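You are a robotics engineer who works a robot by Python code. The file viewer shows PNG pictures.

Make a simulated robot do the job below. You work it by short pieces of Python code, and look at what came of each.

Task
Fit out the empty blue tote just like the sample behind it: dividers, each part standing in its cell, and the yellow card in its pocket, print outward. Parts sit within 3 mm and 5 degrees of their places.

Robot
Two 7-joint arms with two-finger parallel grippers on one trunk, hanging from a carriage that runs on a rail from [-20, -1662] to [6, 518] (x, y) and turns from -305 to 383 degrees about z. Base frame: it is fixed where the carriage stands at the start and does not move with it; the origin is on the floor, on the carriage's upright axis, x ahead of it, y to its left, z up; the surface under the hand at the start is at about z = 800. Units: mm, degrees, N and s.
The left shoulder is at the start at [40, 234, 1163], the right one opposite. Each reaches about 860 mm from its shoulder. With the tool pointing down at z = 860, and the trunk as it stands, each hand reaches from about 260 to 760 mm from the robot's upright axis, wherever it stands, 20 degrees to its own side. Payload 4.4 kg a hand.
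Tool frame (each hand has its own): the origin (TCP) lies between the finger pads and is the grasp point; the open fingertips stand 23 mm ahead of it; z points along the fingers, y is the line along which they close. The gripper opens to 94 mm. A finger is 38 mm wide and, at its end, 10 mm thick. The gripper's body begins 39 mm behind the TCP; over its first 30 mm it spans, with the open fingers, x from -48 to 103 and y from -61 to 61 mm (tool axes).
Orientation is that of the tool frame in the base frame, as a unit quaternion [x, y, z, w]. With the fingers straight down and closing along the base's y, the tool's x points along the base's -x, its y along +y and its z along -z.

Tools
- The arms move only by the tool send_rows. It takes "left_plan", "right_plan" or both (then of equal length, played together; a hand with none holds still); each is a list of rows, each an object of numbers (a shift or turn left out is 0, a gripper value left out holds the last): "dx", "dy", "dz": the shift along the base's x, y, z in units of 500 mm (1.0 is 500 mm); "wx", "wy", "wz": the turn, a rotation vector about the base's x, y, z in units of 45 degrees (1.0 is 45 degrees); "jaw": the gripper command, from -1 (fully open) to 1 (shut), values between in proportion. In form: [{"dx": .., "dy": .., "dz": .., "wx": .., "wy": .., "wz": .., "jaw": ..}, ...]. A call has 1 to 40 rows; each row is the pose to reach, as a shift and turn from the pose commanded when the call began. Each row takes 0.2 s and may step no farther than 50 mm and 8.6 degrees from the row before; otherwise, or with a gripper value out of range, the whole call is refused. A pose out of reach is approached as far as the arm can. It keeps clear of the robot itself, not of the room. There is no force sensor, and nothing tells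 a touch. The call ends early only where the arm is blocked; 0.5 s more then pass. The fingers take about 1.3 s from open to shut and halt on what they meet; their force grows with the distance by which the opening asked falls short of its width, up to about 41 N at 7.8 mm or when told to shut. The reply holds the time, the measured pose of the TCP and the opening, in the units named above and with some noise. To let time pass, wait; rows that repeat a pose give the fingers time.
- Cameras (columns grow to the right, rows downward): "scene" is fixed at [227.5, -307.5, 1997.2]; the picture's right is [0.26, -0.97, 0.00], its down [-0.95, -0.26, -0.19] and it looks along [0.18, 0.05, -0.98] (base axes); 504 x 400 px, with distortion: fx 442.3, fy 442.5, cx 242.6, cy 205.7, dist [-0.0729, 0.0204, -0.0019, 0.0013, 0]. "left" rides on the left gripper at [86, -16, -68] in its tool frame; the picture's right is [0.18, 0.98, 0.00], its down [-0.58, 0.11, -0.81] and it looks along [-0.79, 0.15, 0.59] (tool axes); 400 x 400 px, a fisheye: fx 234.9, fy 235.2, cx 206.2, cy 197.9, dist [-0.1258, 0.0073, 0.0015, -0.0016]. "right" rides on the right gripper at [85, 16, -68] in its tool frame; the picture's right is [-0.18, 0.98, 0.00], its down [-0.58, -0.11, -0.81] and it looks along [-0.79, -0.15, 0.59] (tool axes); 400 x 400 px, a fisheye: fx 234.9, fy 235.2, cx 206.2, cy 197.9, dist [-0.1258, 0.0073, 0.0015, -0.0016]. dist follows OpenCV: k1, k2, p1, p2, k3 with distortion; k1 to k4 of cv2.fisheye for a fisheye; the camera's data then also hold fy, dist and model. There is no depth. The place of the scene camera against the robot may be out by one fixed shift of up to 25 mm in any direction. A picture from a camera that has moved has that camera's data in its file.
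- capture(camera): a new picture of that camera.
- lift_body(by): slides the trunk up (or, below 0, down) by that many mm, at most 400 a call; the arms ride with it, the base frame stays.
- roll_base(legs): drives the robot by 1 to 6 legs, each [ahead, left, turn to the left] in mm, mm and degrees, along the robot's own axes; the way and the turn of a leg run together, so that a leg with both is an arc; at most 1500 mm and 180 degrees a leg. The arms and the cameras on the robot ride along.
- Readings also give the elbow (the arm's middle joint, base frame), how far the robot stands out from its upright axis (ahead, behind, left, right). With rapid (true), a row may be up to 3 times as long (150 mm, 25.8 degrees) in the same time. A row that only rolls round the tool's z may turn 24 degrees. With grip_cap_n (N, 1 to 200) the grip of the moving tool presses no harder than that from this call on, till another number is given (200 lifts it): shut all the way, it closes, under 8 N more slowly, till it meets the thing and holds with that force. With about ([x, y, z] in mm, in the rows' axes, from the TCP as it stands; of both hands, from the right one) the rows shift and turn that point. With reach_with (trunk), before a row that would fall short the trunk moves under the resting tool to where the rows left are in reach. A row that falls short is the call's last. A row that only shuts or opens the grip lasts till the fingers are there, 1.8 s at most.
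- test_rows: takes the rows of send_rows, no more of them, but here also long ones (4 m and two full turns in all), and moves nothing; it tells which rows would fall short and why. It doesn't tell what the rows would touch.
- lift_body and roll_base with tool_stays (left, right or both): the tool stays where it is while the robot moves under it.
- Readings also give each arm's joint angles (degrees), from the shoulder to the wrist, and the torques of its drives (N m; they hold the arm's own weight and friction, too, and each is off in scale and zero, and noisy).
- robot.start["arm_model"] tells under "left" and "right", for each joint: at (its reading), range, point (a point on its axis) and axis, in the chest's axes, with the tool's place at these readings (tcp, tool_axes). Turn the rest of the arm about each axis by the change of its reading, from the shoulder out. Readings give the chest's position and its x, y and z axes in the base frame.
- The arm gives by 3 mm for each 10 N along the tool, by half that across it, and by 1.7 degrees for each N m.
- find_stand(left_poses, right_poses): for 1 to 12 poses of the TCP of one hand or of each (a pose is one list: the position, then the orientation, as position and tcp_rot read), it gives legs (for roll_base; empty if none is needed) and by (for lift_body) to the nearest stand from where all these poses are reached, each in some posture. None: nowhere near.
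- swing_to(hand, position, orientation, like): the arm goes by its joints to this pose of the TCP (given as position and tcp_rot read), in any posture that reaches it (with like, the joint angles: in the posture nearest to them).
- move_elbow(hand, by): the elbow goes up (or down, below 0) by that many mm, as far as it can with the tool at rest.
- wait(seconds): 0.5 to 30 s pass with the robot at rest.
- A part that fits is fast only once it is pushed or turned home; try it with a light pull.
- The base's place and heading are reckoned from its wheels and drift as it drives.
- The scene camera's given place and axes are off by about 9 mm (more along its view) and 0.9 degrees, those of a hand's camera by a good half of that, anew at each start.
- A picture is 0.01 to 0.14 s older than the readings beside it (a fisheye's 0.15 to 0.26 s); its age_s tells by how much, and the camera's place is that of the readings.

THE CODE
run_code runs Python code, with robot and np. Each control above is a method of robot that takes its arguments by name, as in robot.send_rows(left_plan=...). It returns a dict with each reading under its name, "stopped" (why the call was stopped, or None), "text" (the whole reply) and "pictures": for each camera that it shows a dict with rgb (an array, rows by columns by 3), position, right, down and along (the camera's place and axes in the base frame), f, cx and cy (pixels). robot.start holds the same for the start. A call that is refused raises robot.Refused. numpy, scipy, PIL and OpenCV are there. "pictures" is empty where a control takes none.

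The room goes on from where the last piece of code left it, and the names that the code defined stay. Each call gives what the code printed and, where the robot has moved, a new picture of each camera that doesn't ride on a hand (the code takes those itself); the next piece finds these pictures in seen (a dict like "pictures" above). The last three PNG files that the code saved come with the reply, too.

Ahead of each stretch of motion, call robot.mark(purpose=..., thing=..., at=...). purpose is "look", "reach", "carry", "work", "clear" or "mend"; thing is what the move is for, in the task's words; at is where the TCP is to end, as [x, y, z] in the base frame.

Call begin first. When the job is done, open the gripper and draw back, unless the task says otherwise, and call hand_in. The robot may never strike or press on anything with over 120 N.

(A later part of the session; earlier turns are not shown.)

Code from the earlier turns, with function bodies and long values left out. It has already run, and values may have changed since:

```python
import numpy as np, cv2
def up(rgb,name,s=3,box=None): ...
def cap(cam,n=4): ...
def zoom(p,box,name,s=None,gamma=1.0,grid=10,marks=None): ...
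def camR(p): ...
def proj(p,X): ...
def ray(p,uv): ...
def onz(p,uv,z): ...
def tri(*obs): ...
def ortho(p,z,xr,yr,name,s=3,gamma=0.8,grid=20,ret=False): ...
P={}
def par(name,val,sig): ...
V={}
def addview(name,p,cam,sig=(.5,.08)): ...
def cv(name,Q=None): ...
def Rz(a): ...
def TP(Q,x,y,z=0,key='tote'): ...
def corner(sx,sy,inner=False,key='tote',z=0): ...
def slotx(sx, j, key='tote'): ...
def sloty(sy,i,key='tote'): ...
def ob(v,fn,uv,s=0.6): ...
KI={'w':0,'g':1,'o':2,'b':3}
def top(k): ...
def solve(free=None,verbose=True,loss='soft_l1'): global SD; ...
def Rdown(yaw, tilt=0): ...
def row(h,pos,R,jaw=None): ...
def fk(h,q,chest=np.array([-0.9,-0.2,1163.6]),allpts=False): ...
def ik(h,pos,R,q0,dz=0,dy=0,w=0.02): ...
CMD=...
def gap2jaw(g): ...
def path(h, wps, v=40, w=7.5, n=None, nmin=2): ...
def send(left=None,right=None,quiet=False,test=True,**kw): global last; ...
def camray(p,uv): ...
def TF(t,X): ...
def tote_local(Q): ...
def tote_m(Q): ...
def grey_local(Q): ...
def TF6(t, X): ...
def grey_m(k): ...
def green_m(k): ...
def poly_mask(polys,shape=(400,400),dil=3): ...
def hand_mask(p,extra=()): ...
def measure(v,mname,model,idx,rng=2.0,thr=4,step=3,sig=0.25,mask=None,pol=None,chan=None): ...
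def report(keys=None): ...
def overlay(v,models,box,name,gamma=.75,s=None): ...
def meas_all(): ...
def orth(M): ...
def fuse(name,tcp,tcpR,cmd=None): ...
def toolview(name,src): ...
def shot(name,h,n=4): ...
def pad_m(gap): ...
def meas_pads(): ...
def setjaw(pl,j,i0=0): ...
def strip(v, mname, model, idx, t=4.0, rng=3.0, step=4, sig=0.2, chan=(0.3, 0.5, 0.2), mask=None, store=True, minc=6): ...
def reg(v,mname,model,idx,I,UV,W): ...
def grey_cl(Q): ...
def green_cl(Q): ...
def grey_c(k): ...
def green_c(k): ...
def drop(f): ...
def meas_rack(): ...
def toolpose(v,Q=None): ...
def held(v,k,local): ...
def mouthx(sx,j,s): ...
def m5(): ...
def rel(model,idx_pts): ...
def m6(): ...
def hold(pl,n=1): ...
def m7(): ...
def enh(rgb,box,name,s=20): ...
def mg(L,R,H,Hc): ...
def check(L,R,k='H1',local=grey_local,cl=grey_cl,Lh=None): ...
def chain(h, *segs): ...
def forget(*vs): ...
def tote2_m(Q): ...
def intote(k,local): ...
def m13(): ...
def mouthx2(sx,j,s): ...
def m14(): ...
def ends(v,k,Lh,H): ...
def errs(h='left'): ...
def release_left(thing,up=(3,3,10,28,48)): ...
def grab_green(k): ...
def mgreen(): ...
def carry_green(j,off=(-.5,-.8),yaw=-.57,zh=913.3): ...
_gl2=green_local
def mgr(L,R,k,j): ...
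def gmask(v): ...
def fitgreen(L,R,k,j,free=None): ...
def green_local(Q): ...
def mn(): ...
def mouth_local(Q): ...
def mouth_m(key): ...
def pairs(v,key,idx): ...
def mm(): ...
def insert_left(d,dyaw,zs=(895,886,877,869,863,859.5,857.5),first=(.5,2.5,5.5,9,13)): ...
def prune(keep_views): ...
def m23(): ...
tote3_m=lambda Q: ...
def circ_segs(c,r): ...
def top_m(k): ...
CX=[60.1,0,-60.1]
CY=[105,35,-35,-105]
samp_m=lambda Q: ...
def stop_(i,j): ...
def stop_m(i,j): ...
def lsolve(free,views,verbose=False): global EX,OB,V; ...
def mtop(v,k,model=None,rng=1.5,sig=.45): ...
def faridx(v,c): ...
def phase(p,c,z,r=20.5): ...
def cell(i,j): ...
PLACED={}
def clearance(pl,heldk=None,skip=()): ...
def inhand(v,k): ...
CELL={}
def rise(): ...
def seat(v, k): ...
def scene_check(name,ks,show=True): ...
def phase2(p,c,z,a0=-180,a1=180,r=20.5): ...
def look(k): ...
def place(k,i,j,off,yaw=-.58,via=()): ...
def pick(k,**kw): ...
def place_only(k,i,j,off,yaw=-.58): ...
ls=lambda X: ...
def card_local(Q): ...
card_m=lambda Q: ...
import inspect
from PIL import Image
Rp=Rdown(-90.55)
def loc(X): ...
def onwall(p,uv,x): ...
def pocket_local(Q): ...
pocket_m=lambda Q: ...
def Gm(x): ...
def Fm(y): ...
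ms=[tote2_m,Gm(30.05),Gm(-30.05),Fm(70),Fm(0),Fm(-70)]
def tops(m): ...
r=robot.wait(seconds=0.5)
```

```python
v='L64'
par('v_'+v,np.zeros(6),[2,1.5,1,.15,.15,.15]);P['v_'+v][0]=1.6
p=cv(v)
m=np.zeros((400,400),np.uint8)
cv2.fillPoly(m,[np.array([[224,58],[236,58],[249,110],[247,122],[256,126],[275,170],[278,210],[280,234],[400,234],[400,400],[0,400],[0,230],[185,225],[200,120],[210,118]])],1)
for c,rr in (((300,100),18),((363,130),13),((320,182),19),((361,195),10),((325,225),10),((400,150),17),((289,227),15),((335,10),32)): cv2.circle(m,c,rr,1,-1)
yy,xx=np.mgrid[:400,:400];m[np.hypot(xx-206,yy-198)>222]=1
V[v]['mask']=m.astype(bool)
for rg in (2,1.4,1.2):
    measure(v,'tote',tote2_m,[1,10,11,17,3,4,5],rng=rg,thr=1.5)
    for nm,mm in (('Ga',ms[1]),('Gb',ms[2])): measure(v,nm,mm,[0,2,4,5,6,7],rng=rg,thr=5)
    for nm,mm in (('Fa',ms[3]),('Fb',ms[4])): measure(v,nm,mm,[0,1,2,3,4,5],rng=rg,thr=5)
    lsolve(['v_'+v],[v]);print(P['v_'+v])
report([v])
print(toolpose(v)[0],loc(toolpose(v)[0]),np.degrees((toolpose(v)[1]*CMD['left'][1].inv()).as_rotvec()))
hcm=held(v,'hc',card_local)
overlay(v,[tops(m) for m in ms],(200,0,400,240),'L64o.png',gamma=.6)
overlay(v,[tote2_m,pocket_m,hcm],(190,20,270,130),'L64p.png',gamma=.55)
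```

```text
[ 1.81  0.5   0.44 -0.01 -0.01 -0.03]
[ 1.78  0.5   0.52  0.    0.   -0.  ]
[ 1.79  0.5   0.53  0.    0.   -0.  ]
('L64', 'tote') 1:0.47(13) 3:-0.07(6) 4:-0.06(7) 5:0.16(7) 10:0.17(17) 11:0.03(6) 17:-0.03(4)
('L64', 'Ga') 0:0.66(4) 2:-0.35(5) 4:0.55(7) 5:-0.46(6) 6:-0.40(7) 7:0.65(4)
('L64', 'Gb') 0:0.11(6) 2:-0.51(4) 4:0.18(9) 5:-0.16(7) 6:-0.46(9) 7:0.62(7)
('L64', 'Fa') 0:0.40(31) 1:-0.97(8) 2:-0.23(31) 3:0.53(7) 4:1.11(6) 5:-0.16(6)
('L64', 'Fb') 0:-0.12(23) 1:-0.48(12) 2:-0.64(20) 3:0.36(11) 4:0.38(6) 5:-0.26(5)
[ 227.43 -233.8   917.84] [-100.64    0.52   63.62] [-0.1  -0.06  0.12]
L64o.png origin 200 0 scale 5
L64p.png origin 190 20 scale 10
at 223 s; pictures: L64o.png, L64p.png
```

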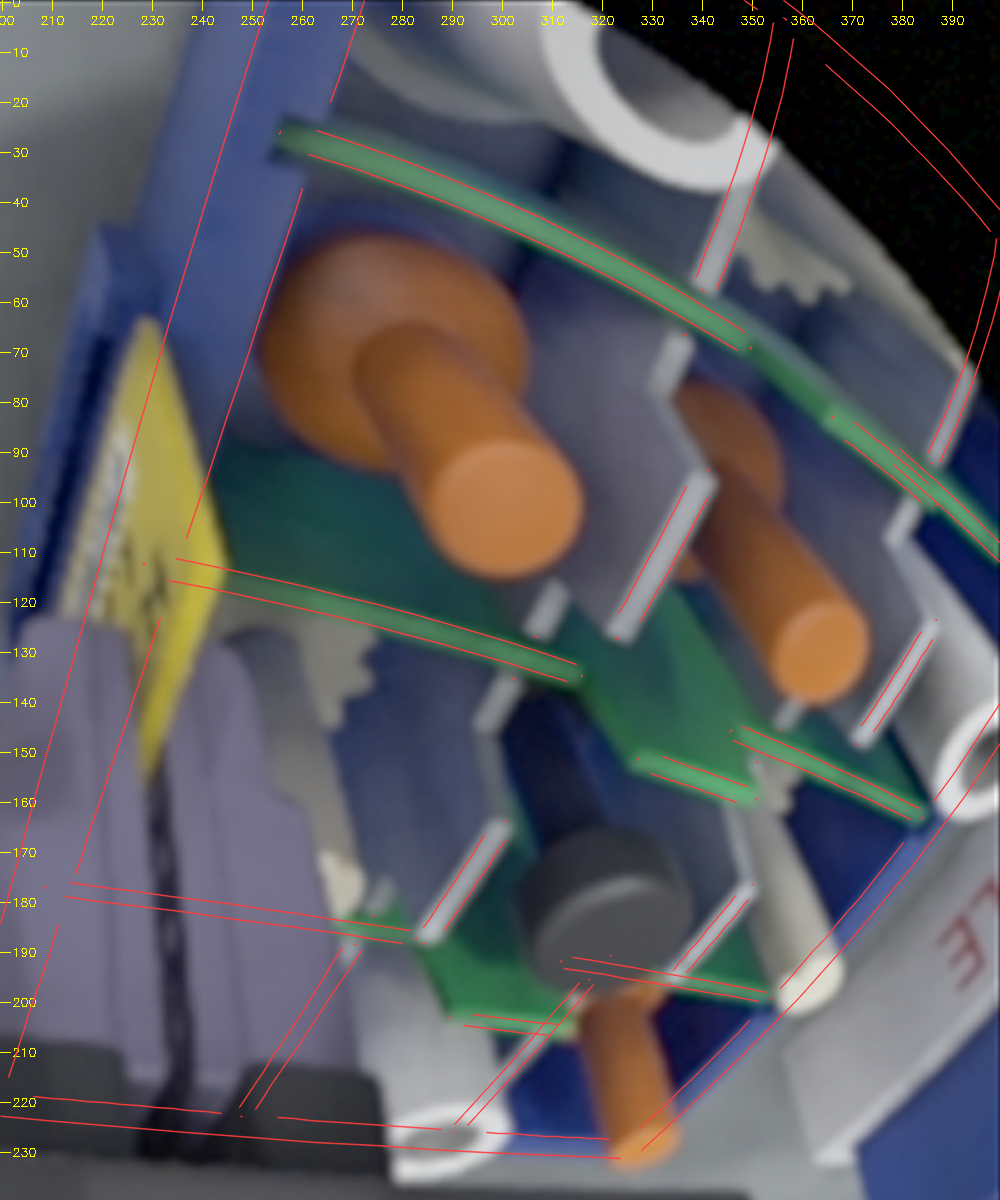

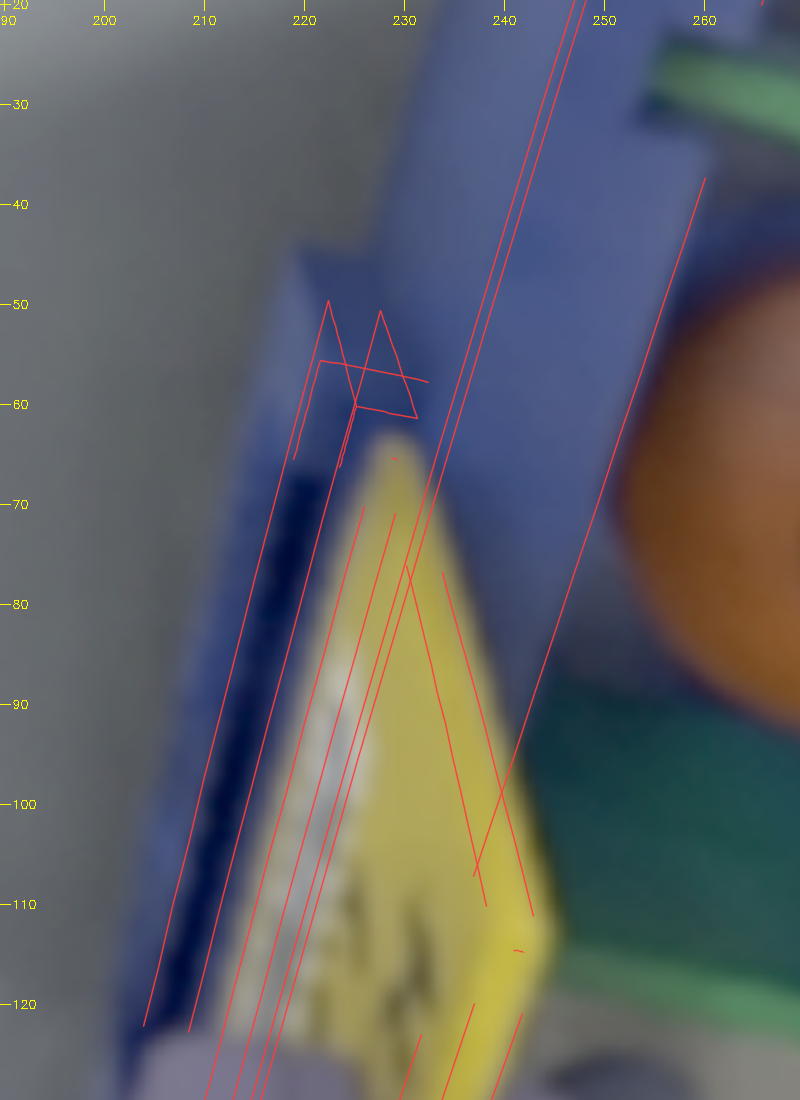

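```python
p=cv('L64');tp,tR=toolpose('L64')
im=p['rgb'].astype(float);Y=im@[.3,.59,.11]
np.set_printoptions(linewidth=200,precision=2,suppress=True)
print(Y[54:70,224:235].round(0))
print(Y[106:120,237:249].round(0))
for uv,z in (((229,62.8),-66.9),((229,63.5),-66.9),((242.3,112),-7.9),((242.3,113),-7.9)):
    X=onz(p,np.array(uv),tp[2]+z);print(uv,loc(X),X-tp)
for uv in ((222,55.5),(218.7,44.3),(220.5,66.8)):
    print(uv,loc(onz(p,np.array(uv),P['tote2'][2]-9.8)),onwall(p,np.array(uv),-105.3))
a=np.clip((Y-30)/(100-30),0,1)*255
zoom(np.repeat(a[...,None],3,2),(205,35,250,85),'t.png',grid=5)
```

```text
[[24. 25. 25. 23. 23. 23. 23. 24. 26. 30. 32.]
 [26. 26. 25. 25. 24. 23. 22. 23. 25. 28. 31.]
 [27. 26. 25. 25. 24. 24. 22. 22. 24. 27. 30.]
 [26. 25. 25. 24. 23. 22. 21. 21. 23. 26. 31.]
 [24. 24. 24. 22. 22. 21. 19. 20. 23. 27. 31.]
 [22. 22. 22. 22. 21. 20. 19. 19. 22. 28. 32.]
 [18. 18. 20. 20. 20. 19. 19. 18. 23. 28. 32.]
 [16. 17. 19. 20. 20. 19. 17. 18. 24. 29. 32.]
 [17. 17. 19. 22. 23. 22. 19. 20. 25. 30. 33.]
 [17. 19. 21. 31. 39. 39. 33. 26. 26. 29. 32.]
 [17. 20. 27. 44. 58. 61. 52. 40. 29. 29. 31.]
 [18. 21. 33. 54. 70. 73. 67. 53. 36. 28. 29.]
 [20. 24. 38. 58. 74. 78. 74. 62. 41. 27. 26.]
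 [21. 29. 45. 63. 76. 81. 80. 70. 48. 28. 24.]
 [23. 36. 55. 70. 80. 84. 83. 75. 54. 32. 23.]
 [27. 45. 65. 78. 84. 86. 85. 80. 62. 40. 25.]]
[[115. 121. 126. 128. 121.  96.  61.  31.  17.  17.  18.  18.]
 [113. 120. 126. 128. 124. 106.  73.  40.  19.  17.  19.  18.]
 [112. 119. 126. 130. 128. 115.  85.  48.  22.  17.  18.  19.]
 [111. 119. 126. 131. 131. 121.  95.  55.  24.  18.  20.  21.]
 [111. 117. 126. 131. 133. 127. 104.  64.  30.  20.  20.  21.]
 [110. 117. 125. 132. 136. 131. 113.  77.  40.  23.  20.  21.]
 [109. 116. 126. 134. 139. 137. 121.  87.  50.  27.  21.  21.]
 [108. 116. 126. 134. 137. 136. 123.  91.  54.  30.  22.  22.]
 [108. 117. 127. 132. 133. 132. 119.  88.  53.  34.  29.  28.]
 [109. 120. 128. 132. 132. 128. 113.  82.  51.  38.  36.  36.]
 [112. 123. 130. 132. 130. 122. 103.  73.  48.  40.  40.  40.]
 [115. 128. 132. 132. 129. 116.  91.  63.  45.  40.  40.  41.]
 [119. 130. 133. 132. 127. 112.  83.  57.  47.  42.  41.  40.]
 [120. 131. 133. 131. 123. 104.  78.  57.  51.  48.  44.  43.]]
(229, 62.8) [-100.76   38.04   -3.28] [  0.26  37.52 -66.9 ]
(229, 63.5) [-100.64   37.53   -3.28] [  0.38  37.01 -66.9 ]
(242.3, 112) [-100.44   37.58   55.72] [ 0.58 37.06 -7.9 ]
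(242.3, 113) [-100.3    37.1    55.72] [ 0.71 36.58 -7.9 ]
(222, 55.5) [-105.21   40.38   -9.8 ] [-105.3    40.59   -9.12]
(218.7, 44.3) [-109.02   48.48   -9.8 ] [-105.3    39.49  -46.09]
(220.5, 66.8) [-104.26   31.47   -9.8 ] [-105.3    34.29   -2.13]
t.png origin 205 35 scale 24
at 223 s; pictures: t.png
```

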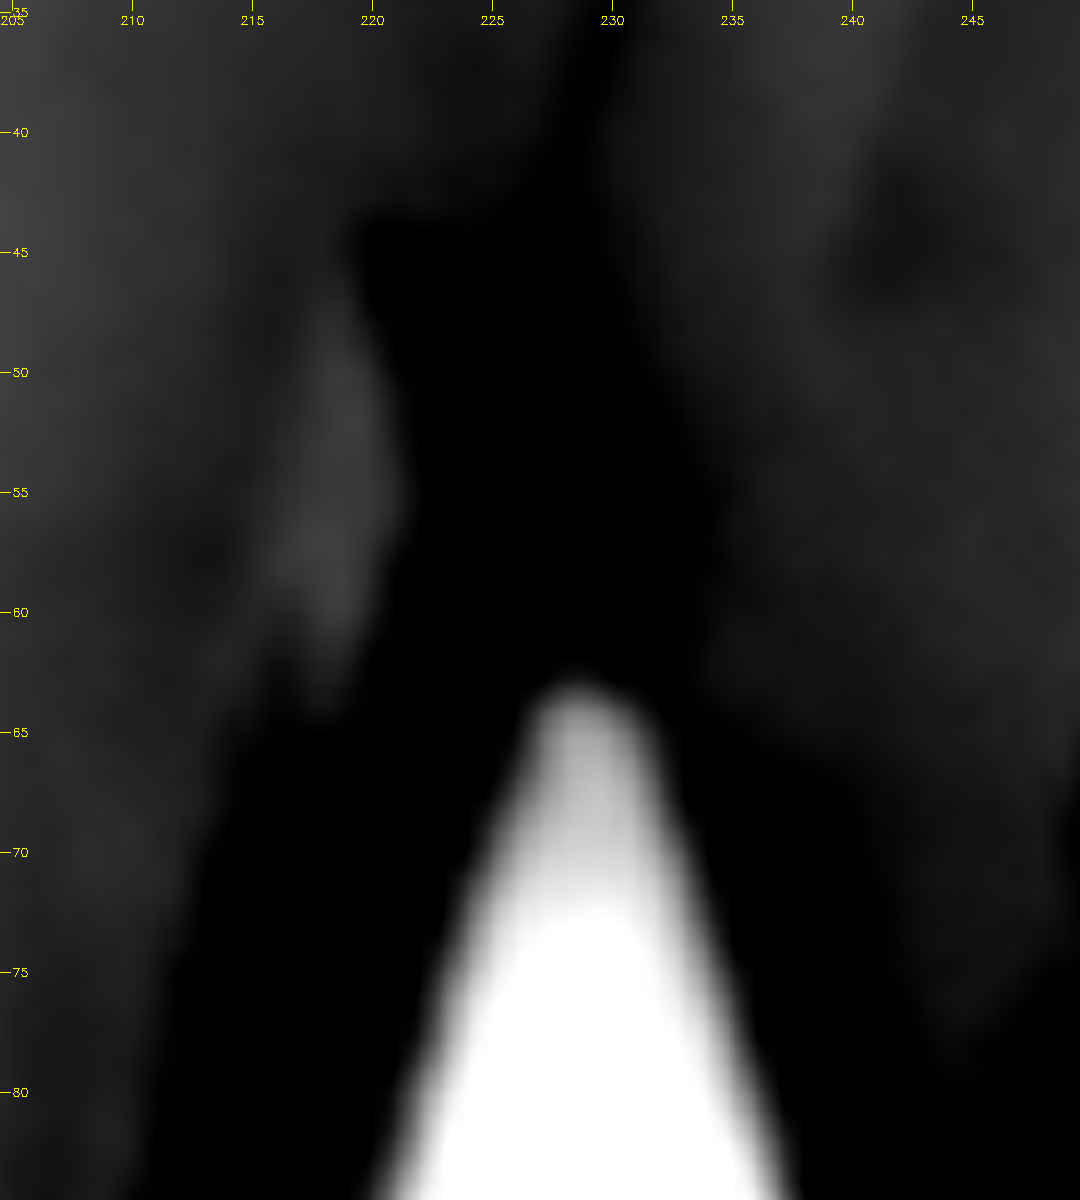

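```python
c0=CMD['left'][0].copy();e0,er0=errs('left')
b=c0+[0.15,-1.45,0]
robot.mark(purpose='carry',thing='yellow card',at=[float(b[0]),float(b[1]),882.])
pl=[(b+[0,0,-1.5],Rp,1.),(b+[0,0,-4],Rp,1.),(b+[0,0,-8],Rp,1.),(b+[0,0,-12],Rp,1.),(b+[0,0,-12],Rp,1.),(b+[0,0,-12],Rp,1.)]
r=send(left=pl)
def fitview(v,dx=1.7):
    par('v_'+v,np.zeros(6),[2,1.5,1,.15,.15,.15]);P['v_'+v][:3]=[dx,.5,.5]
    p=cv(v)
    m=np.zeros((400,400),np.uint8)
    cv2.fillPoly(m,[np.array([[224,58],[236,58],[249,110],[247,122],[256,126],[275,170],[278,210],[280,234],[400,234],[400,400],[0,400],[0,230],[185,225],[200,120],[210,118]])],1)
    for k in PLACED:
        i,j=CELL[k];rr=P['rtop'][KI[k[0]]]+2.5
        th=np.linspace(0,6.3,24)
        X=np.vstack([TF(P['tote2'],np.c_[CX[i]+rr*np.cos(th),CY[j]+rr*np.sin(th),0*th+z]) for z in (22.1,5)])
        q=proj(p,X)
        if np.abs(q).max()<2000: cv2.fillConvexPoly(m,cv2.convexHull(q.astype(np.int32)),1)
    yy,xx=np.mgrid[:400,:400];m[np.hypot(xx-206,yy-198)>222]=1
    V[v]['mask']=m.astype(bool)
    for rg in (2.5,1.6,1.2):
        measure(v,'tote',tote2_m,[1,10,11,17,3,4,5],rng=rg,thr=1.5)
        for nm,mm in (('Ga',ms[1]),('Gb',ms[2])): measure(v,nm,mm,[0,2,4,5,6,7],rng=rg,thr=5)
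        for nm,mm in (('Fa',ms[3]),('Fb',ms[4])): measure(v,nm,mm,[0,1,2,3,4,5],rng=rg,thr=5)
        lsolve(['v_'+v],[v])
    print(P['v_'+v],'tool in tote',loc(toolpose(v)[0]),np.degrees((toolpose(v)[1]*CMD['left'][1].inv()).as_rotvec()))
shot('L65','left',8);fitview('L65')
P['hc'][1]=1.1
overlay('L65',[tote2_m,pocket_m,held('L65','hc',card_local)],(190,20,270,130),'L65p.png',gamma=.55)
zoom(cv('L65'),(190,20,270,130),'L65.png',gamma=.55)
```

```text
left cmd [ 226.21 -236.06  905.  ] err [0.39 0.46 0.2 ] [-0.08 -0.08  0.23] gap 0.9 q [46.7, 0.2, -106.5, 99.4, 44.3, -84.7, 17.6] tq [12.68, -7.09, 6.54, 5.99, -0.04, -0.01, 0.06] t 224.0
[ 0.7   0.4   0.41  0.11 -0.03  0.  ] tool in tote [-100.48   -0.61   51.33] [ 0.04 -0.08  0.14]
L65p.png origin 190 20 scale 10
L65.png origin 190 20 scale 10
at 224 s; pictures: scene, L65p.png, L65.png
```

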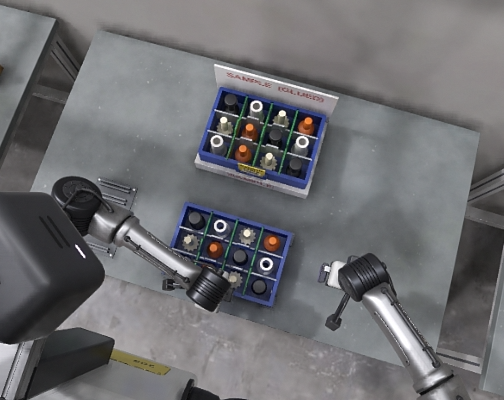

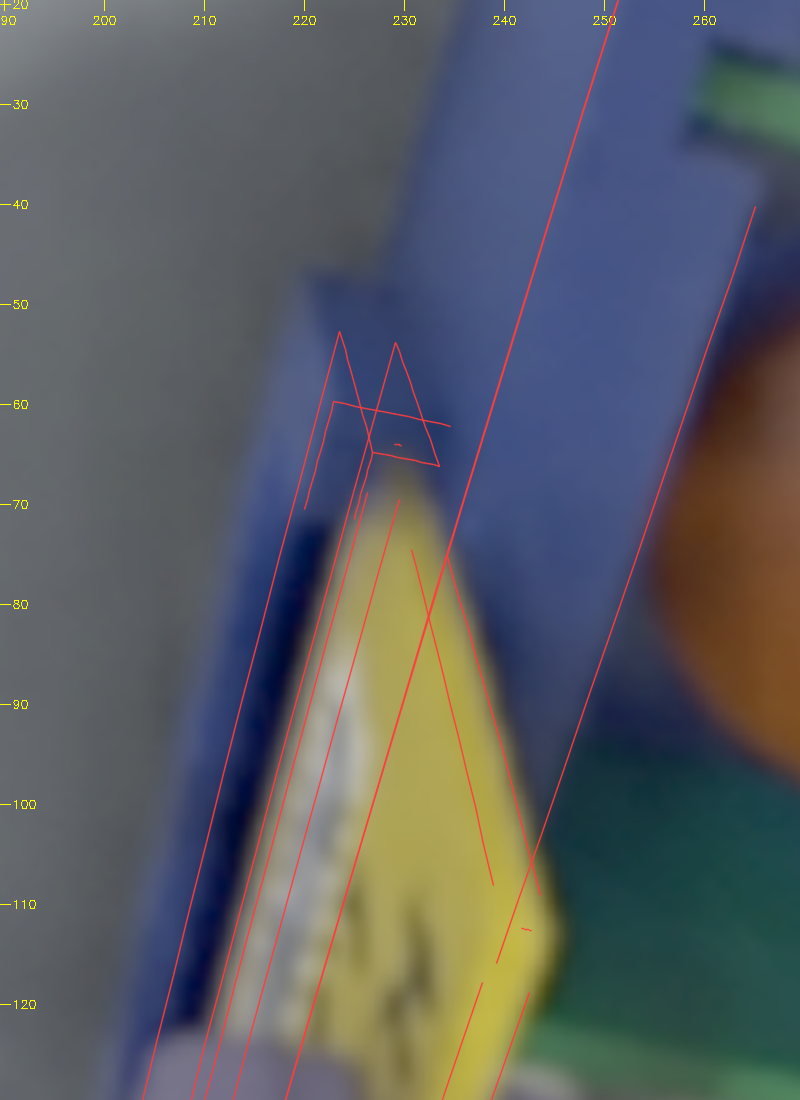

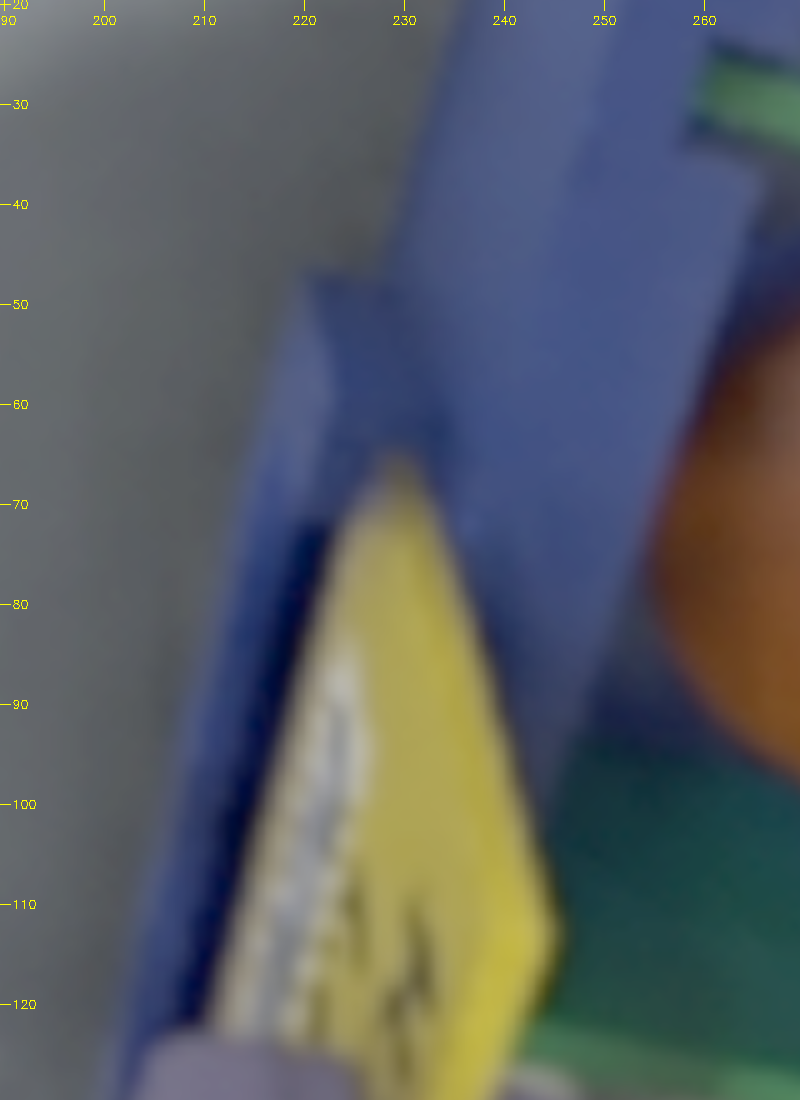

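```python
b=CMD['left'][0].copy()
pl=[(b+[0,0,-d],Rp,1.) for d in (5,12,18,22,24,24,24)]
r=send(left=pl)
shot('L66','left',8);fitview('L66',.8)
overlay('L66',[tote2_m,pocket_m,held('L66','hc',card_local)],(190,30,280,160),'L66p.png',gamma=.55)
```

```text
left cmd [ 226.21 -236.06  881.  ] err [ 1.39 -0.44  3.2 ] [-0.08 -0.08  0.06] gap 0.9 q [45.2, -0.1, -107.4, 95.9, 43.1, -82.2, 16.2] tq [10.91, -5.68, 5.6, 3.7, -0.37, 0.27, -0.01] t 225.5
[ 0.87  0.77  1.09  0.17 -0.02  0.05] tool in tote [-99.92  -1.26  29.99] [ 0.11 -0.07  0.12]
L66p.png origin 190 30 scale 9
at 226 s; pictures: scene, L66p.png
```

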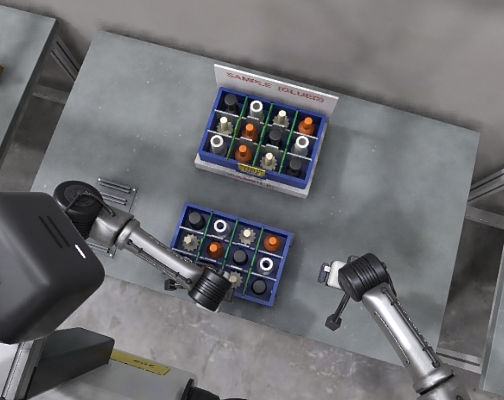

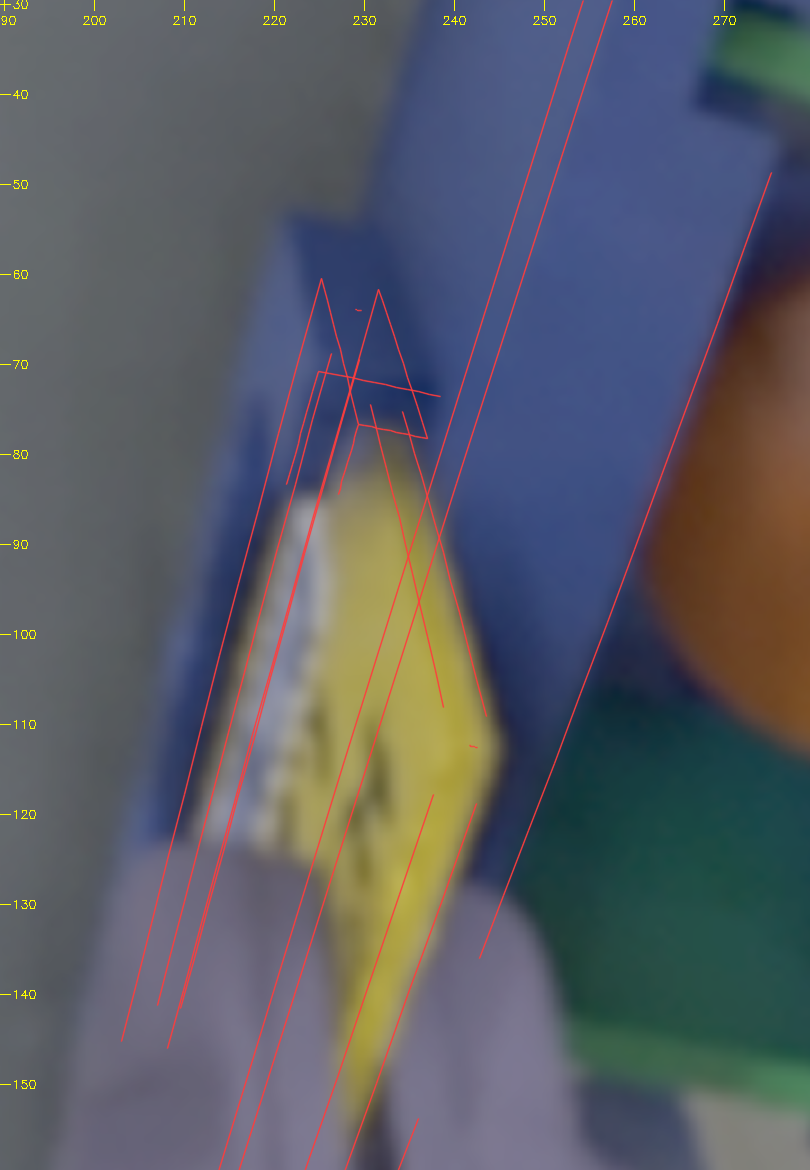

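```python
b=CMD['left'][0].copy()
end=np.array([235.,0.,990.])
robot.mark(purpose='clear',thing='yellow card',at=end.tolist())
J16=gap2jaw(16)
b1=b+[0,0,2.5]
pl=chain('left',lambda:[(b1,Rp,1.),(b1,Rp,J16)],
    lambda:[(b1+[0,0,d],Rp,J16) for d in (6,20,40)],
    lambda:path('left',[(b1+[0,25,75],Rp,gap2jaw(45)),(end,Rp,-1.0)],v=42))
pl=hold(pl,1)
for q in pl: print(q[0].round(1),round(q[2],2))
r=send(left=pl)
shot('L67','left',8)
p=cv('L67');Image.fromarray(p['rgb'].astype(np.uint8)).resize((1000,1000),Image.BICUBIC).save('L67f.png')
scene_check('S70',list(PLACED))
zoom(cv('S70'),(150,50,350,320),'S70.png',gamma=.8)
```

```text
[ 226.2 -236.1  883.5] 1.0
[ 226.2 -236.1  883.5] 0.66
[ 226.2 -236.1  889.5] 0.66
[ 226.2 -236.1  903.5] 0.66
[ 226.2 -236.1  923.5] 0.66
[ 226.2 -226.5  941.1] 0.36
[ 226.2 -204.7  961.1] -0.03
[ 226.7 -174.1  971.3] -0.34
[ 227.9 -139.2  979.3] -0.6
[229.6 -99.6 985.1] -0.81
[231.9 -55.1 988.7] -0.94
[234.  -18.3 989.9] -0.99
[235.  -0. 990.] -1.0
[235.  -0. 990.] -1.0
left cmd [235.  -0. 990.] err [-1.2 -1.   1.3] [ 0.08 -0.24 -0.02] gap 93.9 q [56.8, 38.5, -108.1, 136.5, 43.7, -85.0, 14.1] tq [12.53, 1.81, 5.32, 4.84, -0.03, -0.03, -0.03] t 229.1
w1 (0, 1) off [-1.04  0.72] r 16.2 n 16
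g1 (0, 2) off [ 0.61 -0.39] r 8.8 n 16
b1 (0, 0) off [-0.01  0.16] r 15.6 n 16
o2 (0, 3) off [0.88 1.29] r 9.4 n 16
g2 (1, 0) off [ 0.42 -0.29] r 8.9 n 16
o1 (1, 1) off [0.06 0.29] r 9.5 n 16
b2 (1, 2) off [-0.47  0.07] r 15.5 n 16
w2 (1, 3) off [-0.23  0.35] r 16.2 n 16
w3 (2, 0) off [-1.29 -1.07] r 16.2 n 16
o3 (2, 1) off [0.4 0.7] r 9.4 n 16
g3 (2, 2) off [-0.32 -0.33] r 8.6 n 16
b3 (2, 3) off [0.78 1.66] r 15.6 n 16
c.png origin 150 185 scale 8
S70.png origin 150 50 scale 4
at 229 s; pictures: scene, L67f.png, c.png, S70.png
```

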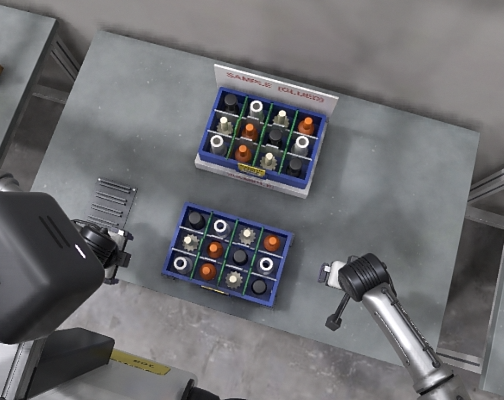

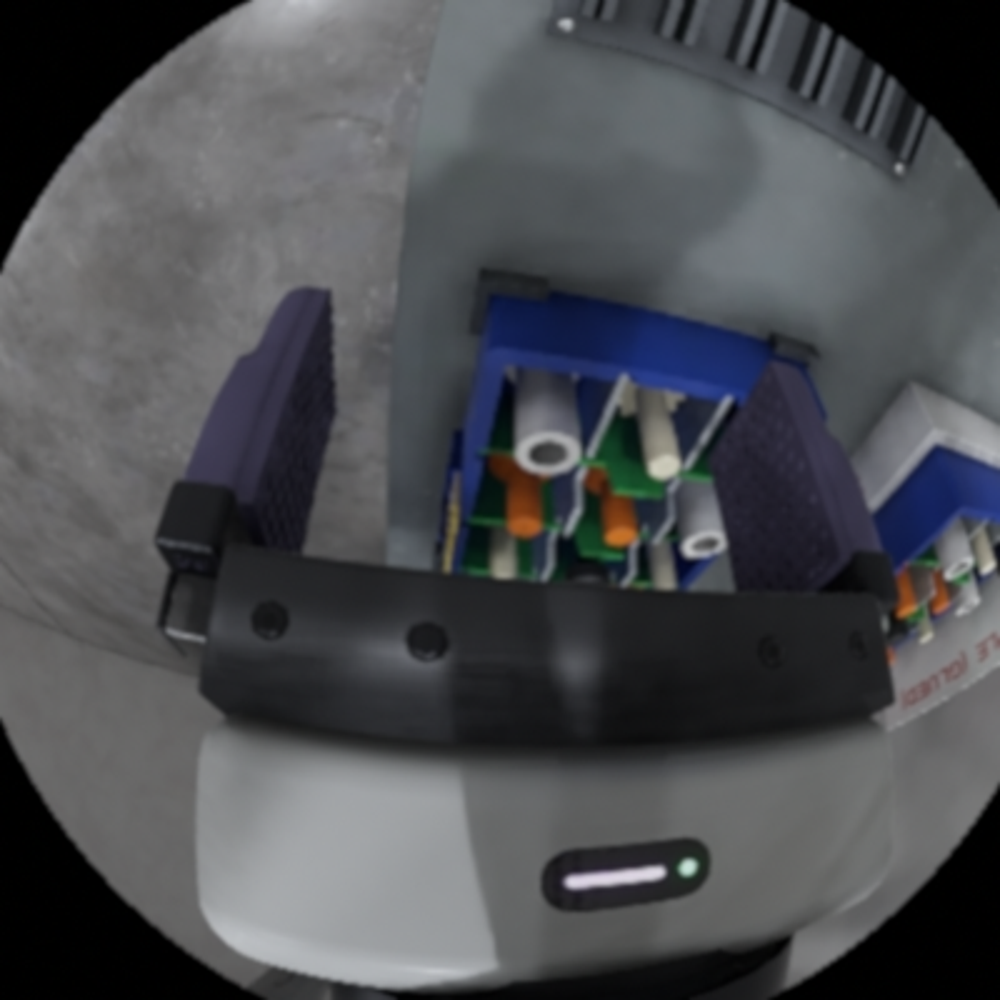

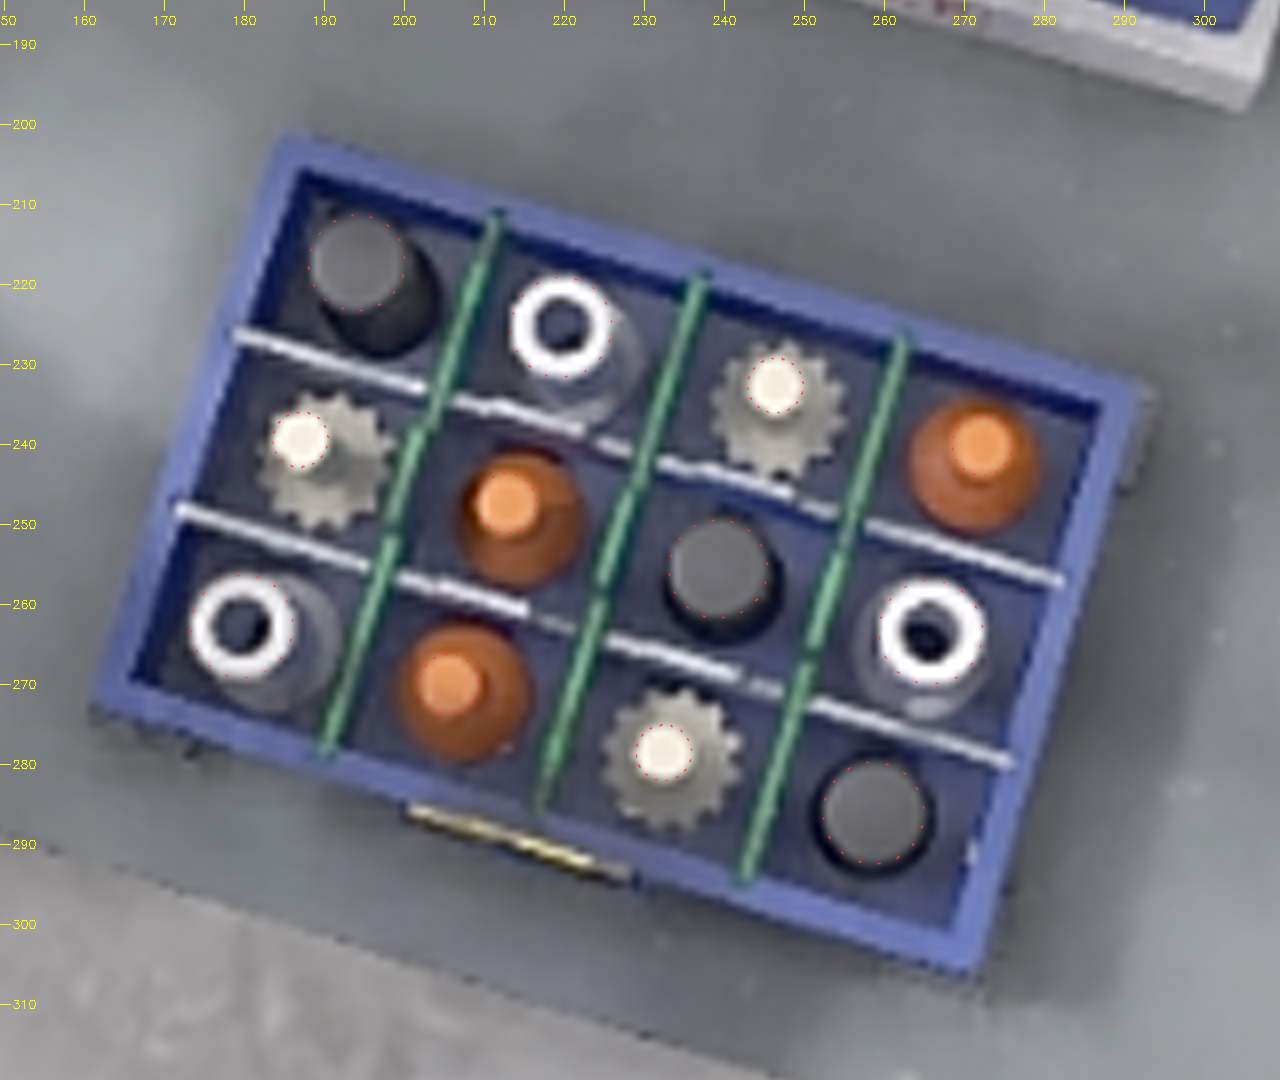

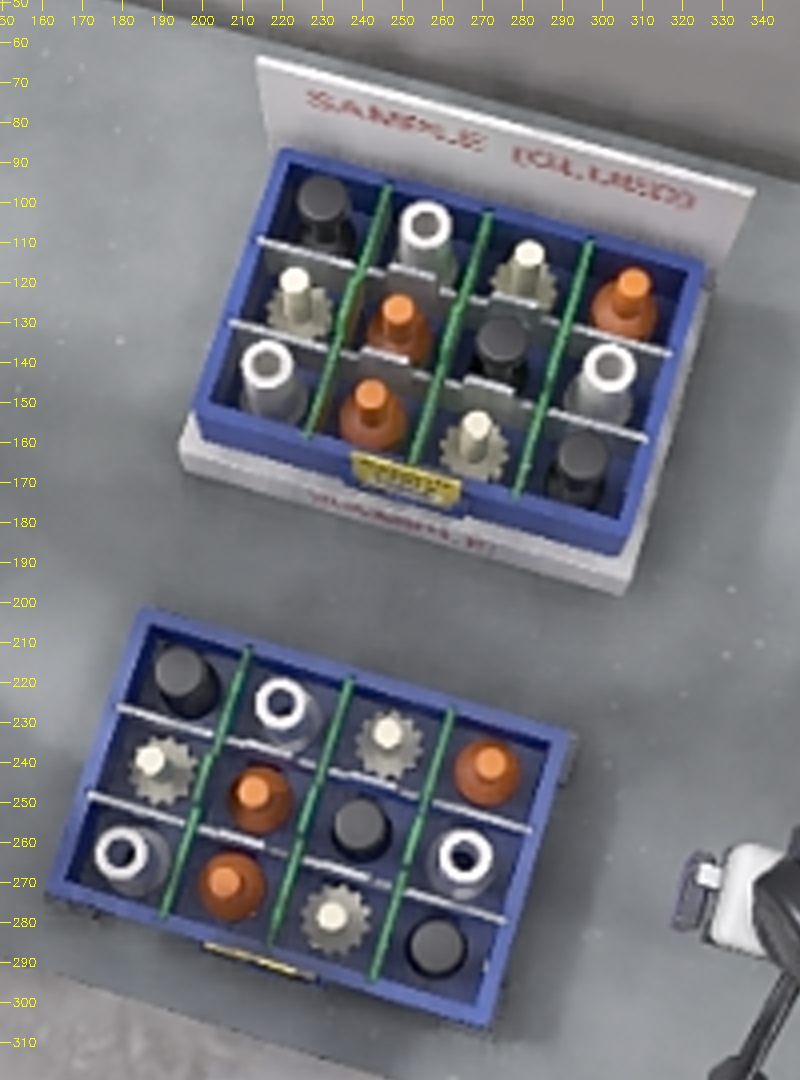

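```python
cf=lambda Q:TF(Q['tote2'],TF6(np.array([-100.4,0,22.1,0,0,0]),card_local(Q)))
overlay('L67',[tote2_m,pocket_m,cf],(160,160,220,235),'a.png',gamma=.6)
zoom(cv('L67'),(160,160,220,235),'b.png',gamma=.6)
A=Image.open('a.png');B=Image.open('b.png');W=Image.new('RGB',(A.width*2,A.height));W.paste(A,(0,0));W.paste(B,(A.width,0));W.resize((W.width*3//4,W.height*3//4)).save('ab.png')
shot('R70','right',6)
p=cv('R70');print(proj(p,cf(P)[0]))
Image.fromarray(p['rgb'].astype(np.uint8)).resize((900,900),Image.BICUBIC).save('R70.png')
overlay('S70',[cf],(190,275,245,305),'a.png')
```

```text
a.png origin 160 160 scale 16
b.png origin 160 160 scale 16
[[405.08  42.71]
 [421.61  60.7 ]]
a.png origin 190 275 scale 25
at 229 s; pictures: ab.png, R70.png, a.png
```

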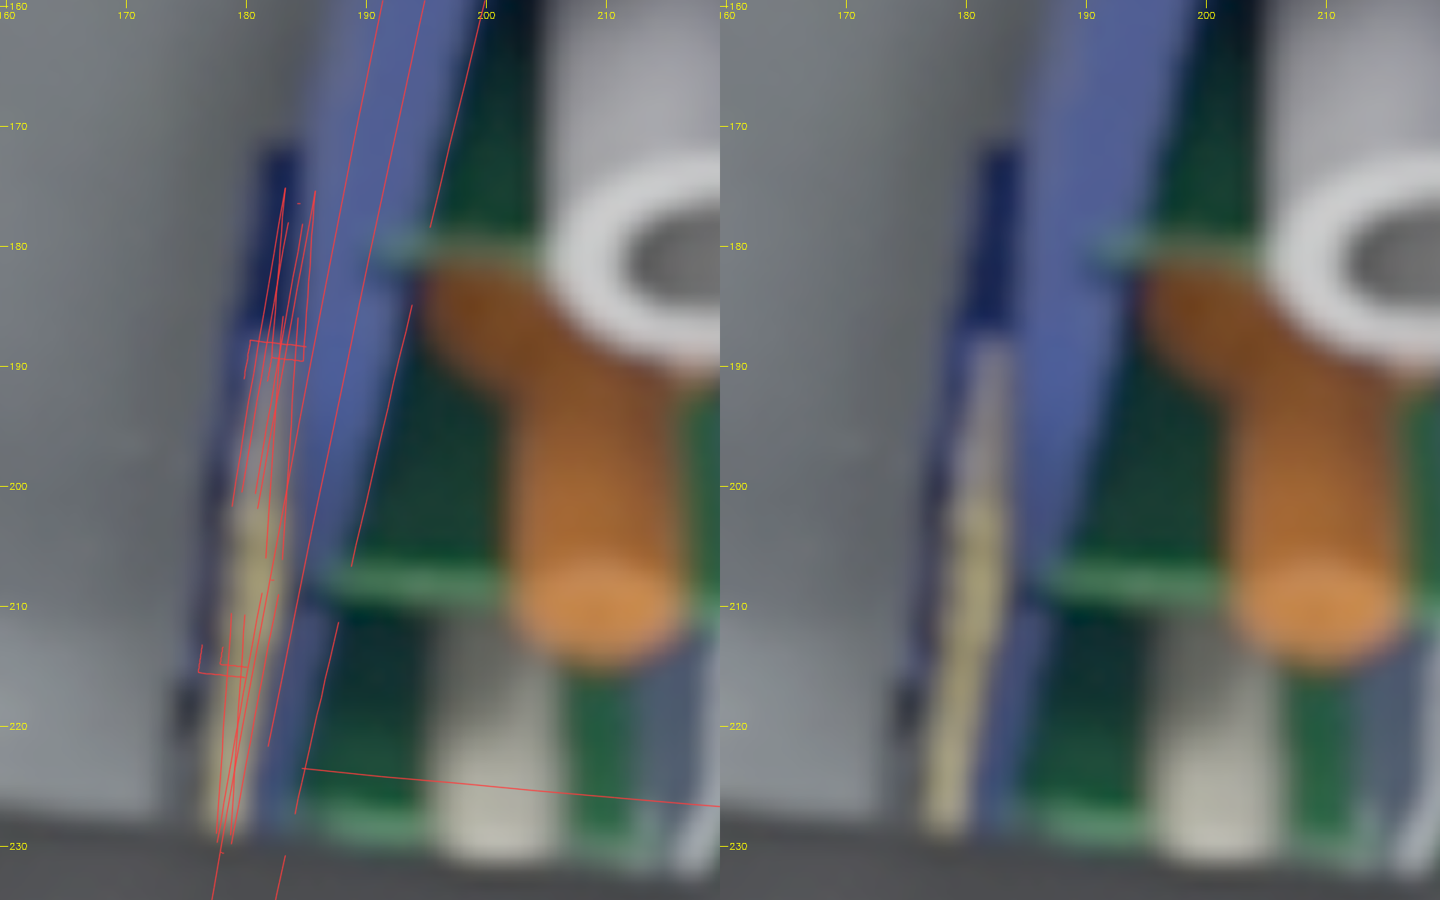

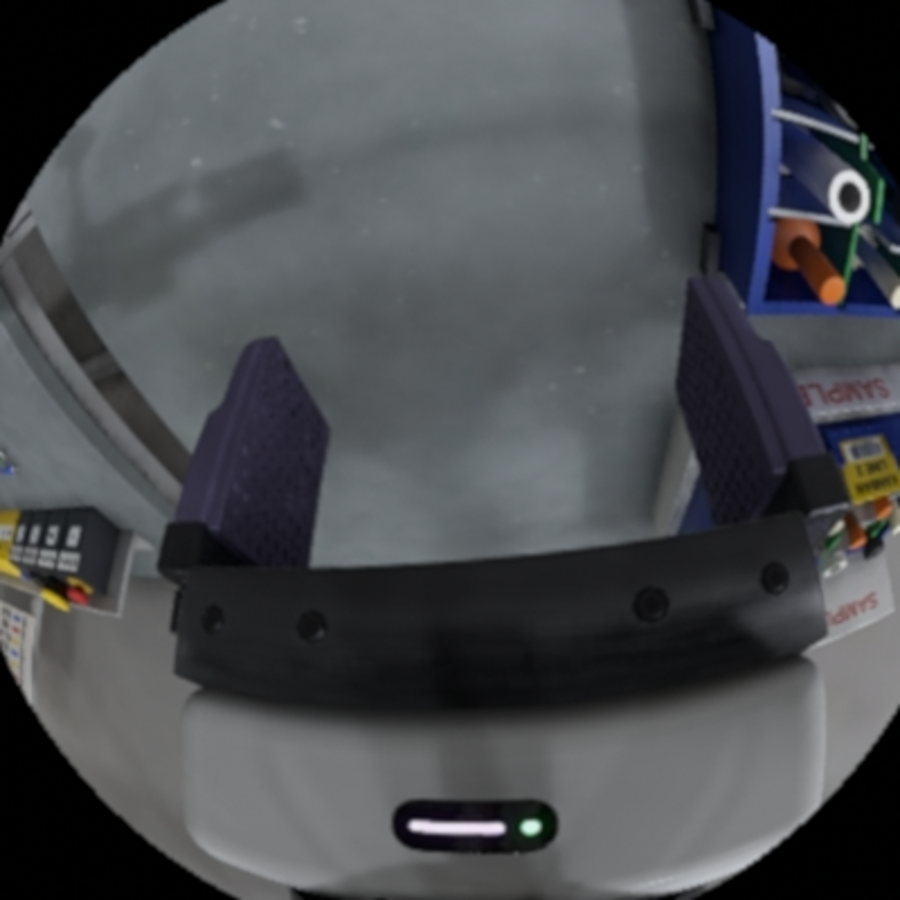

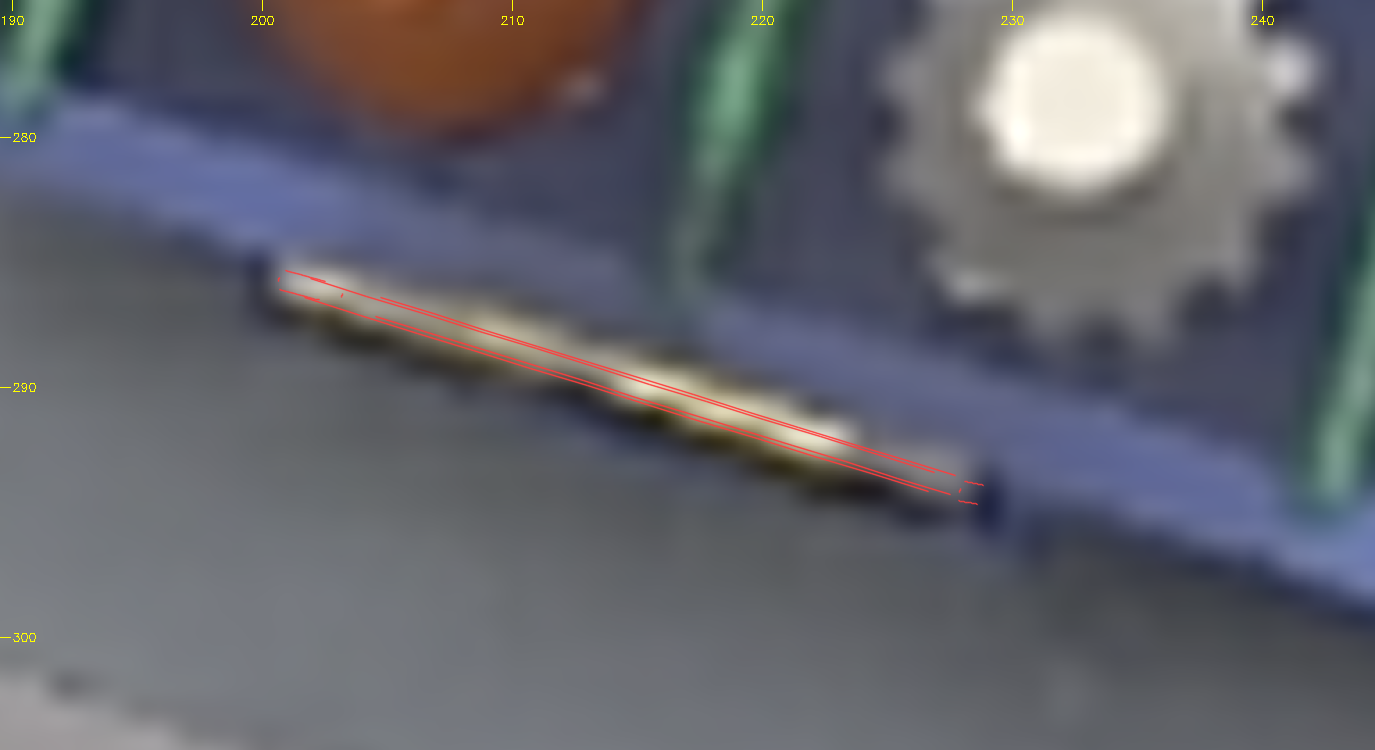

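Request:
hand_in()

```text
Handed in.
```

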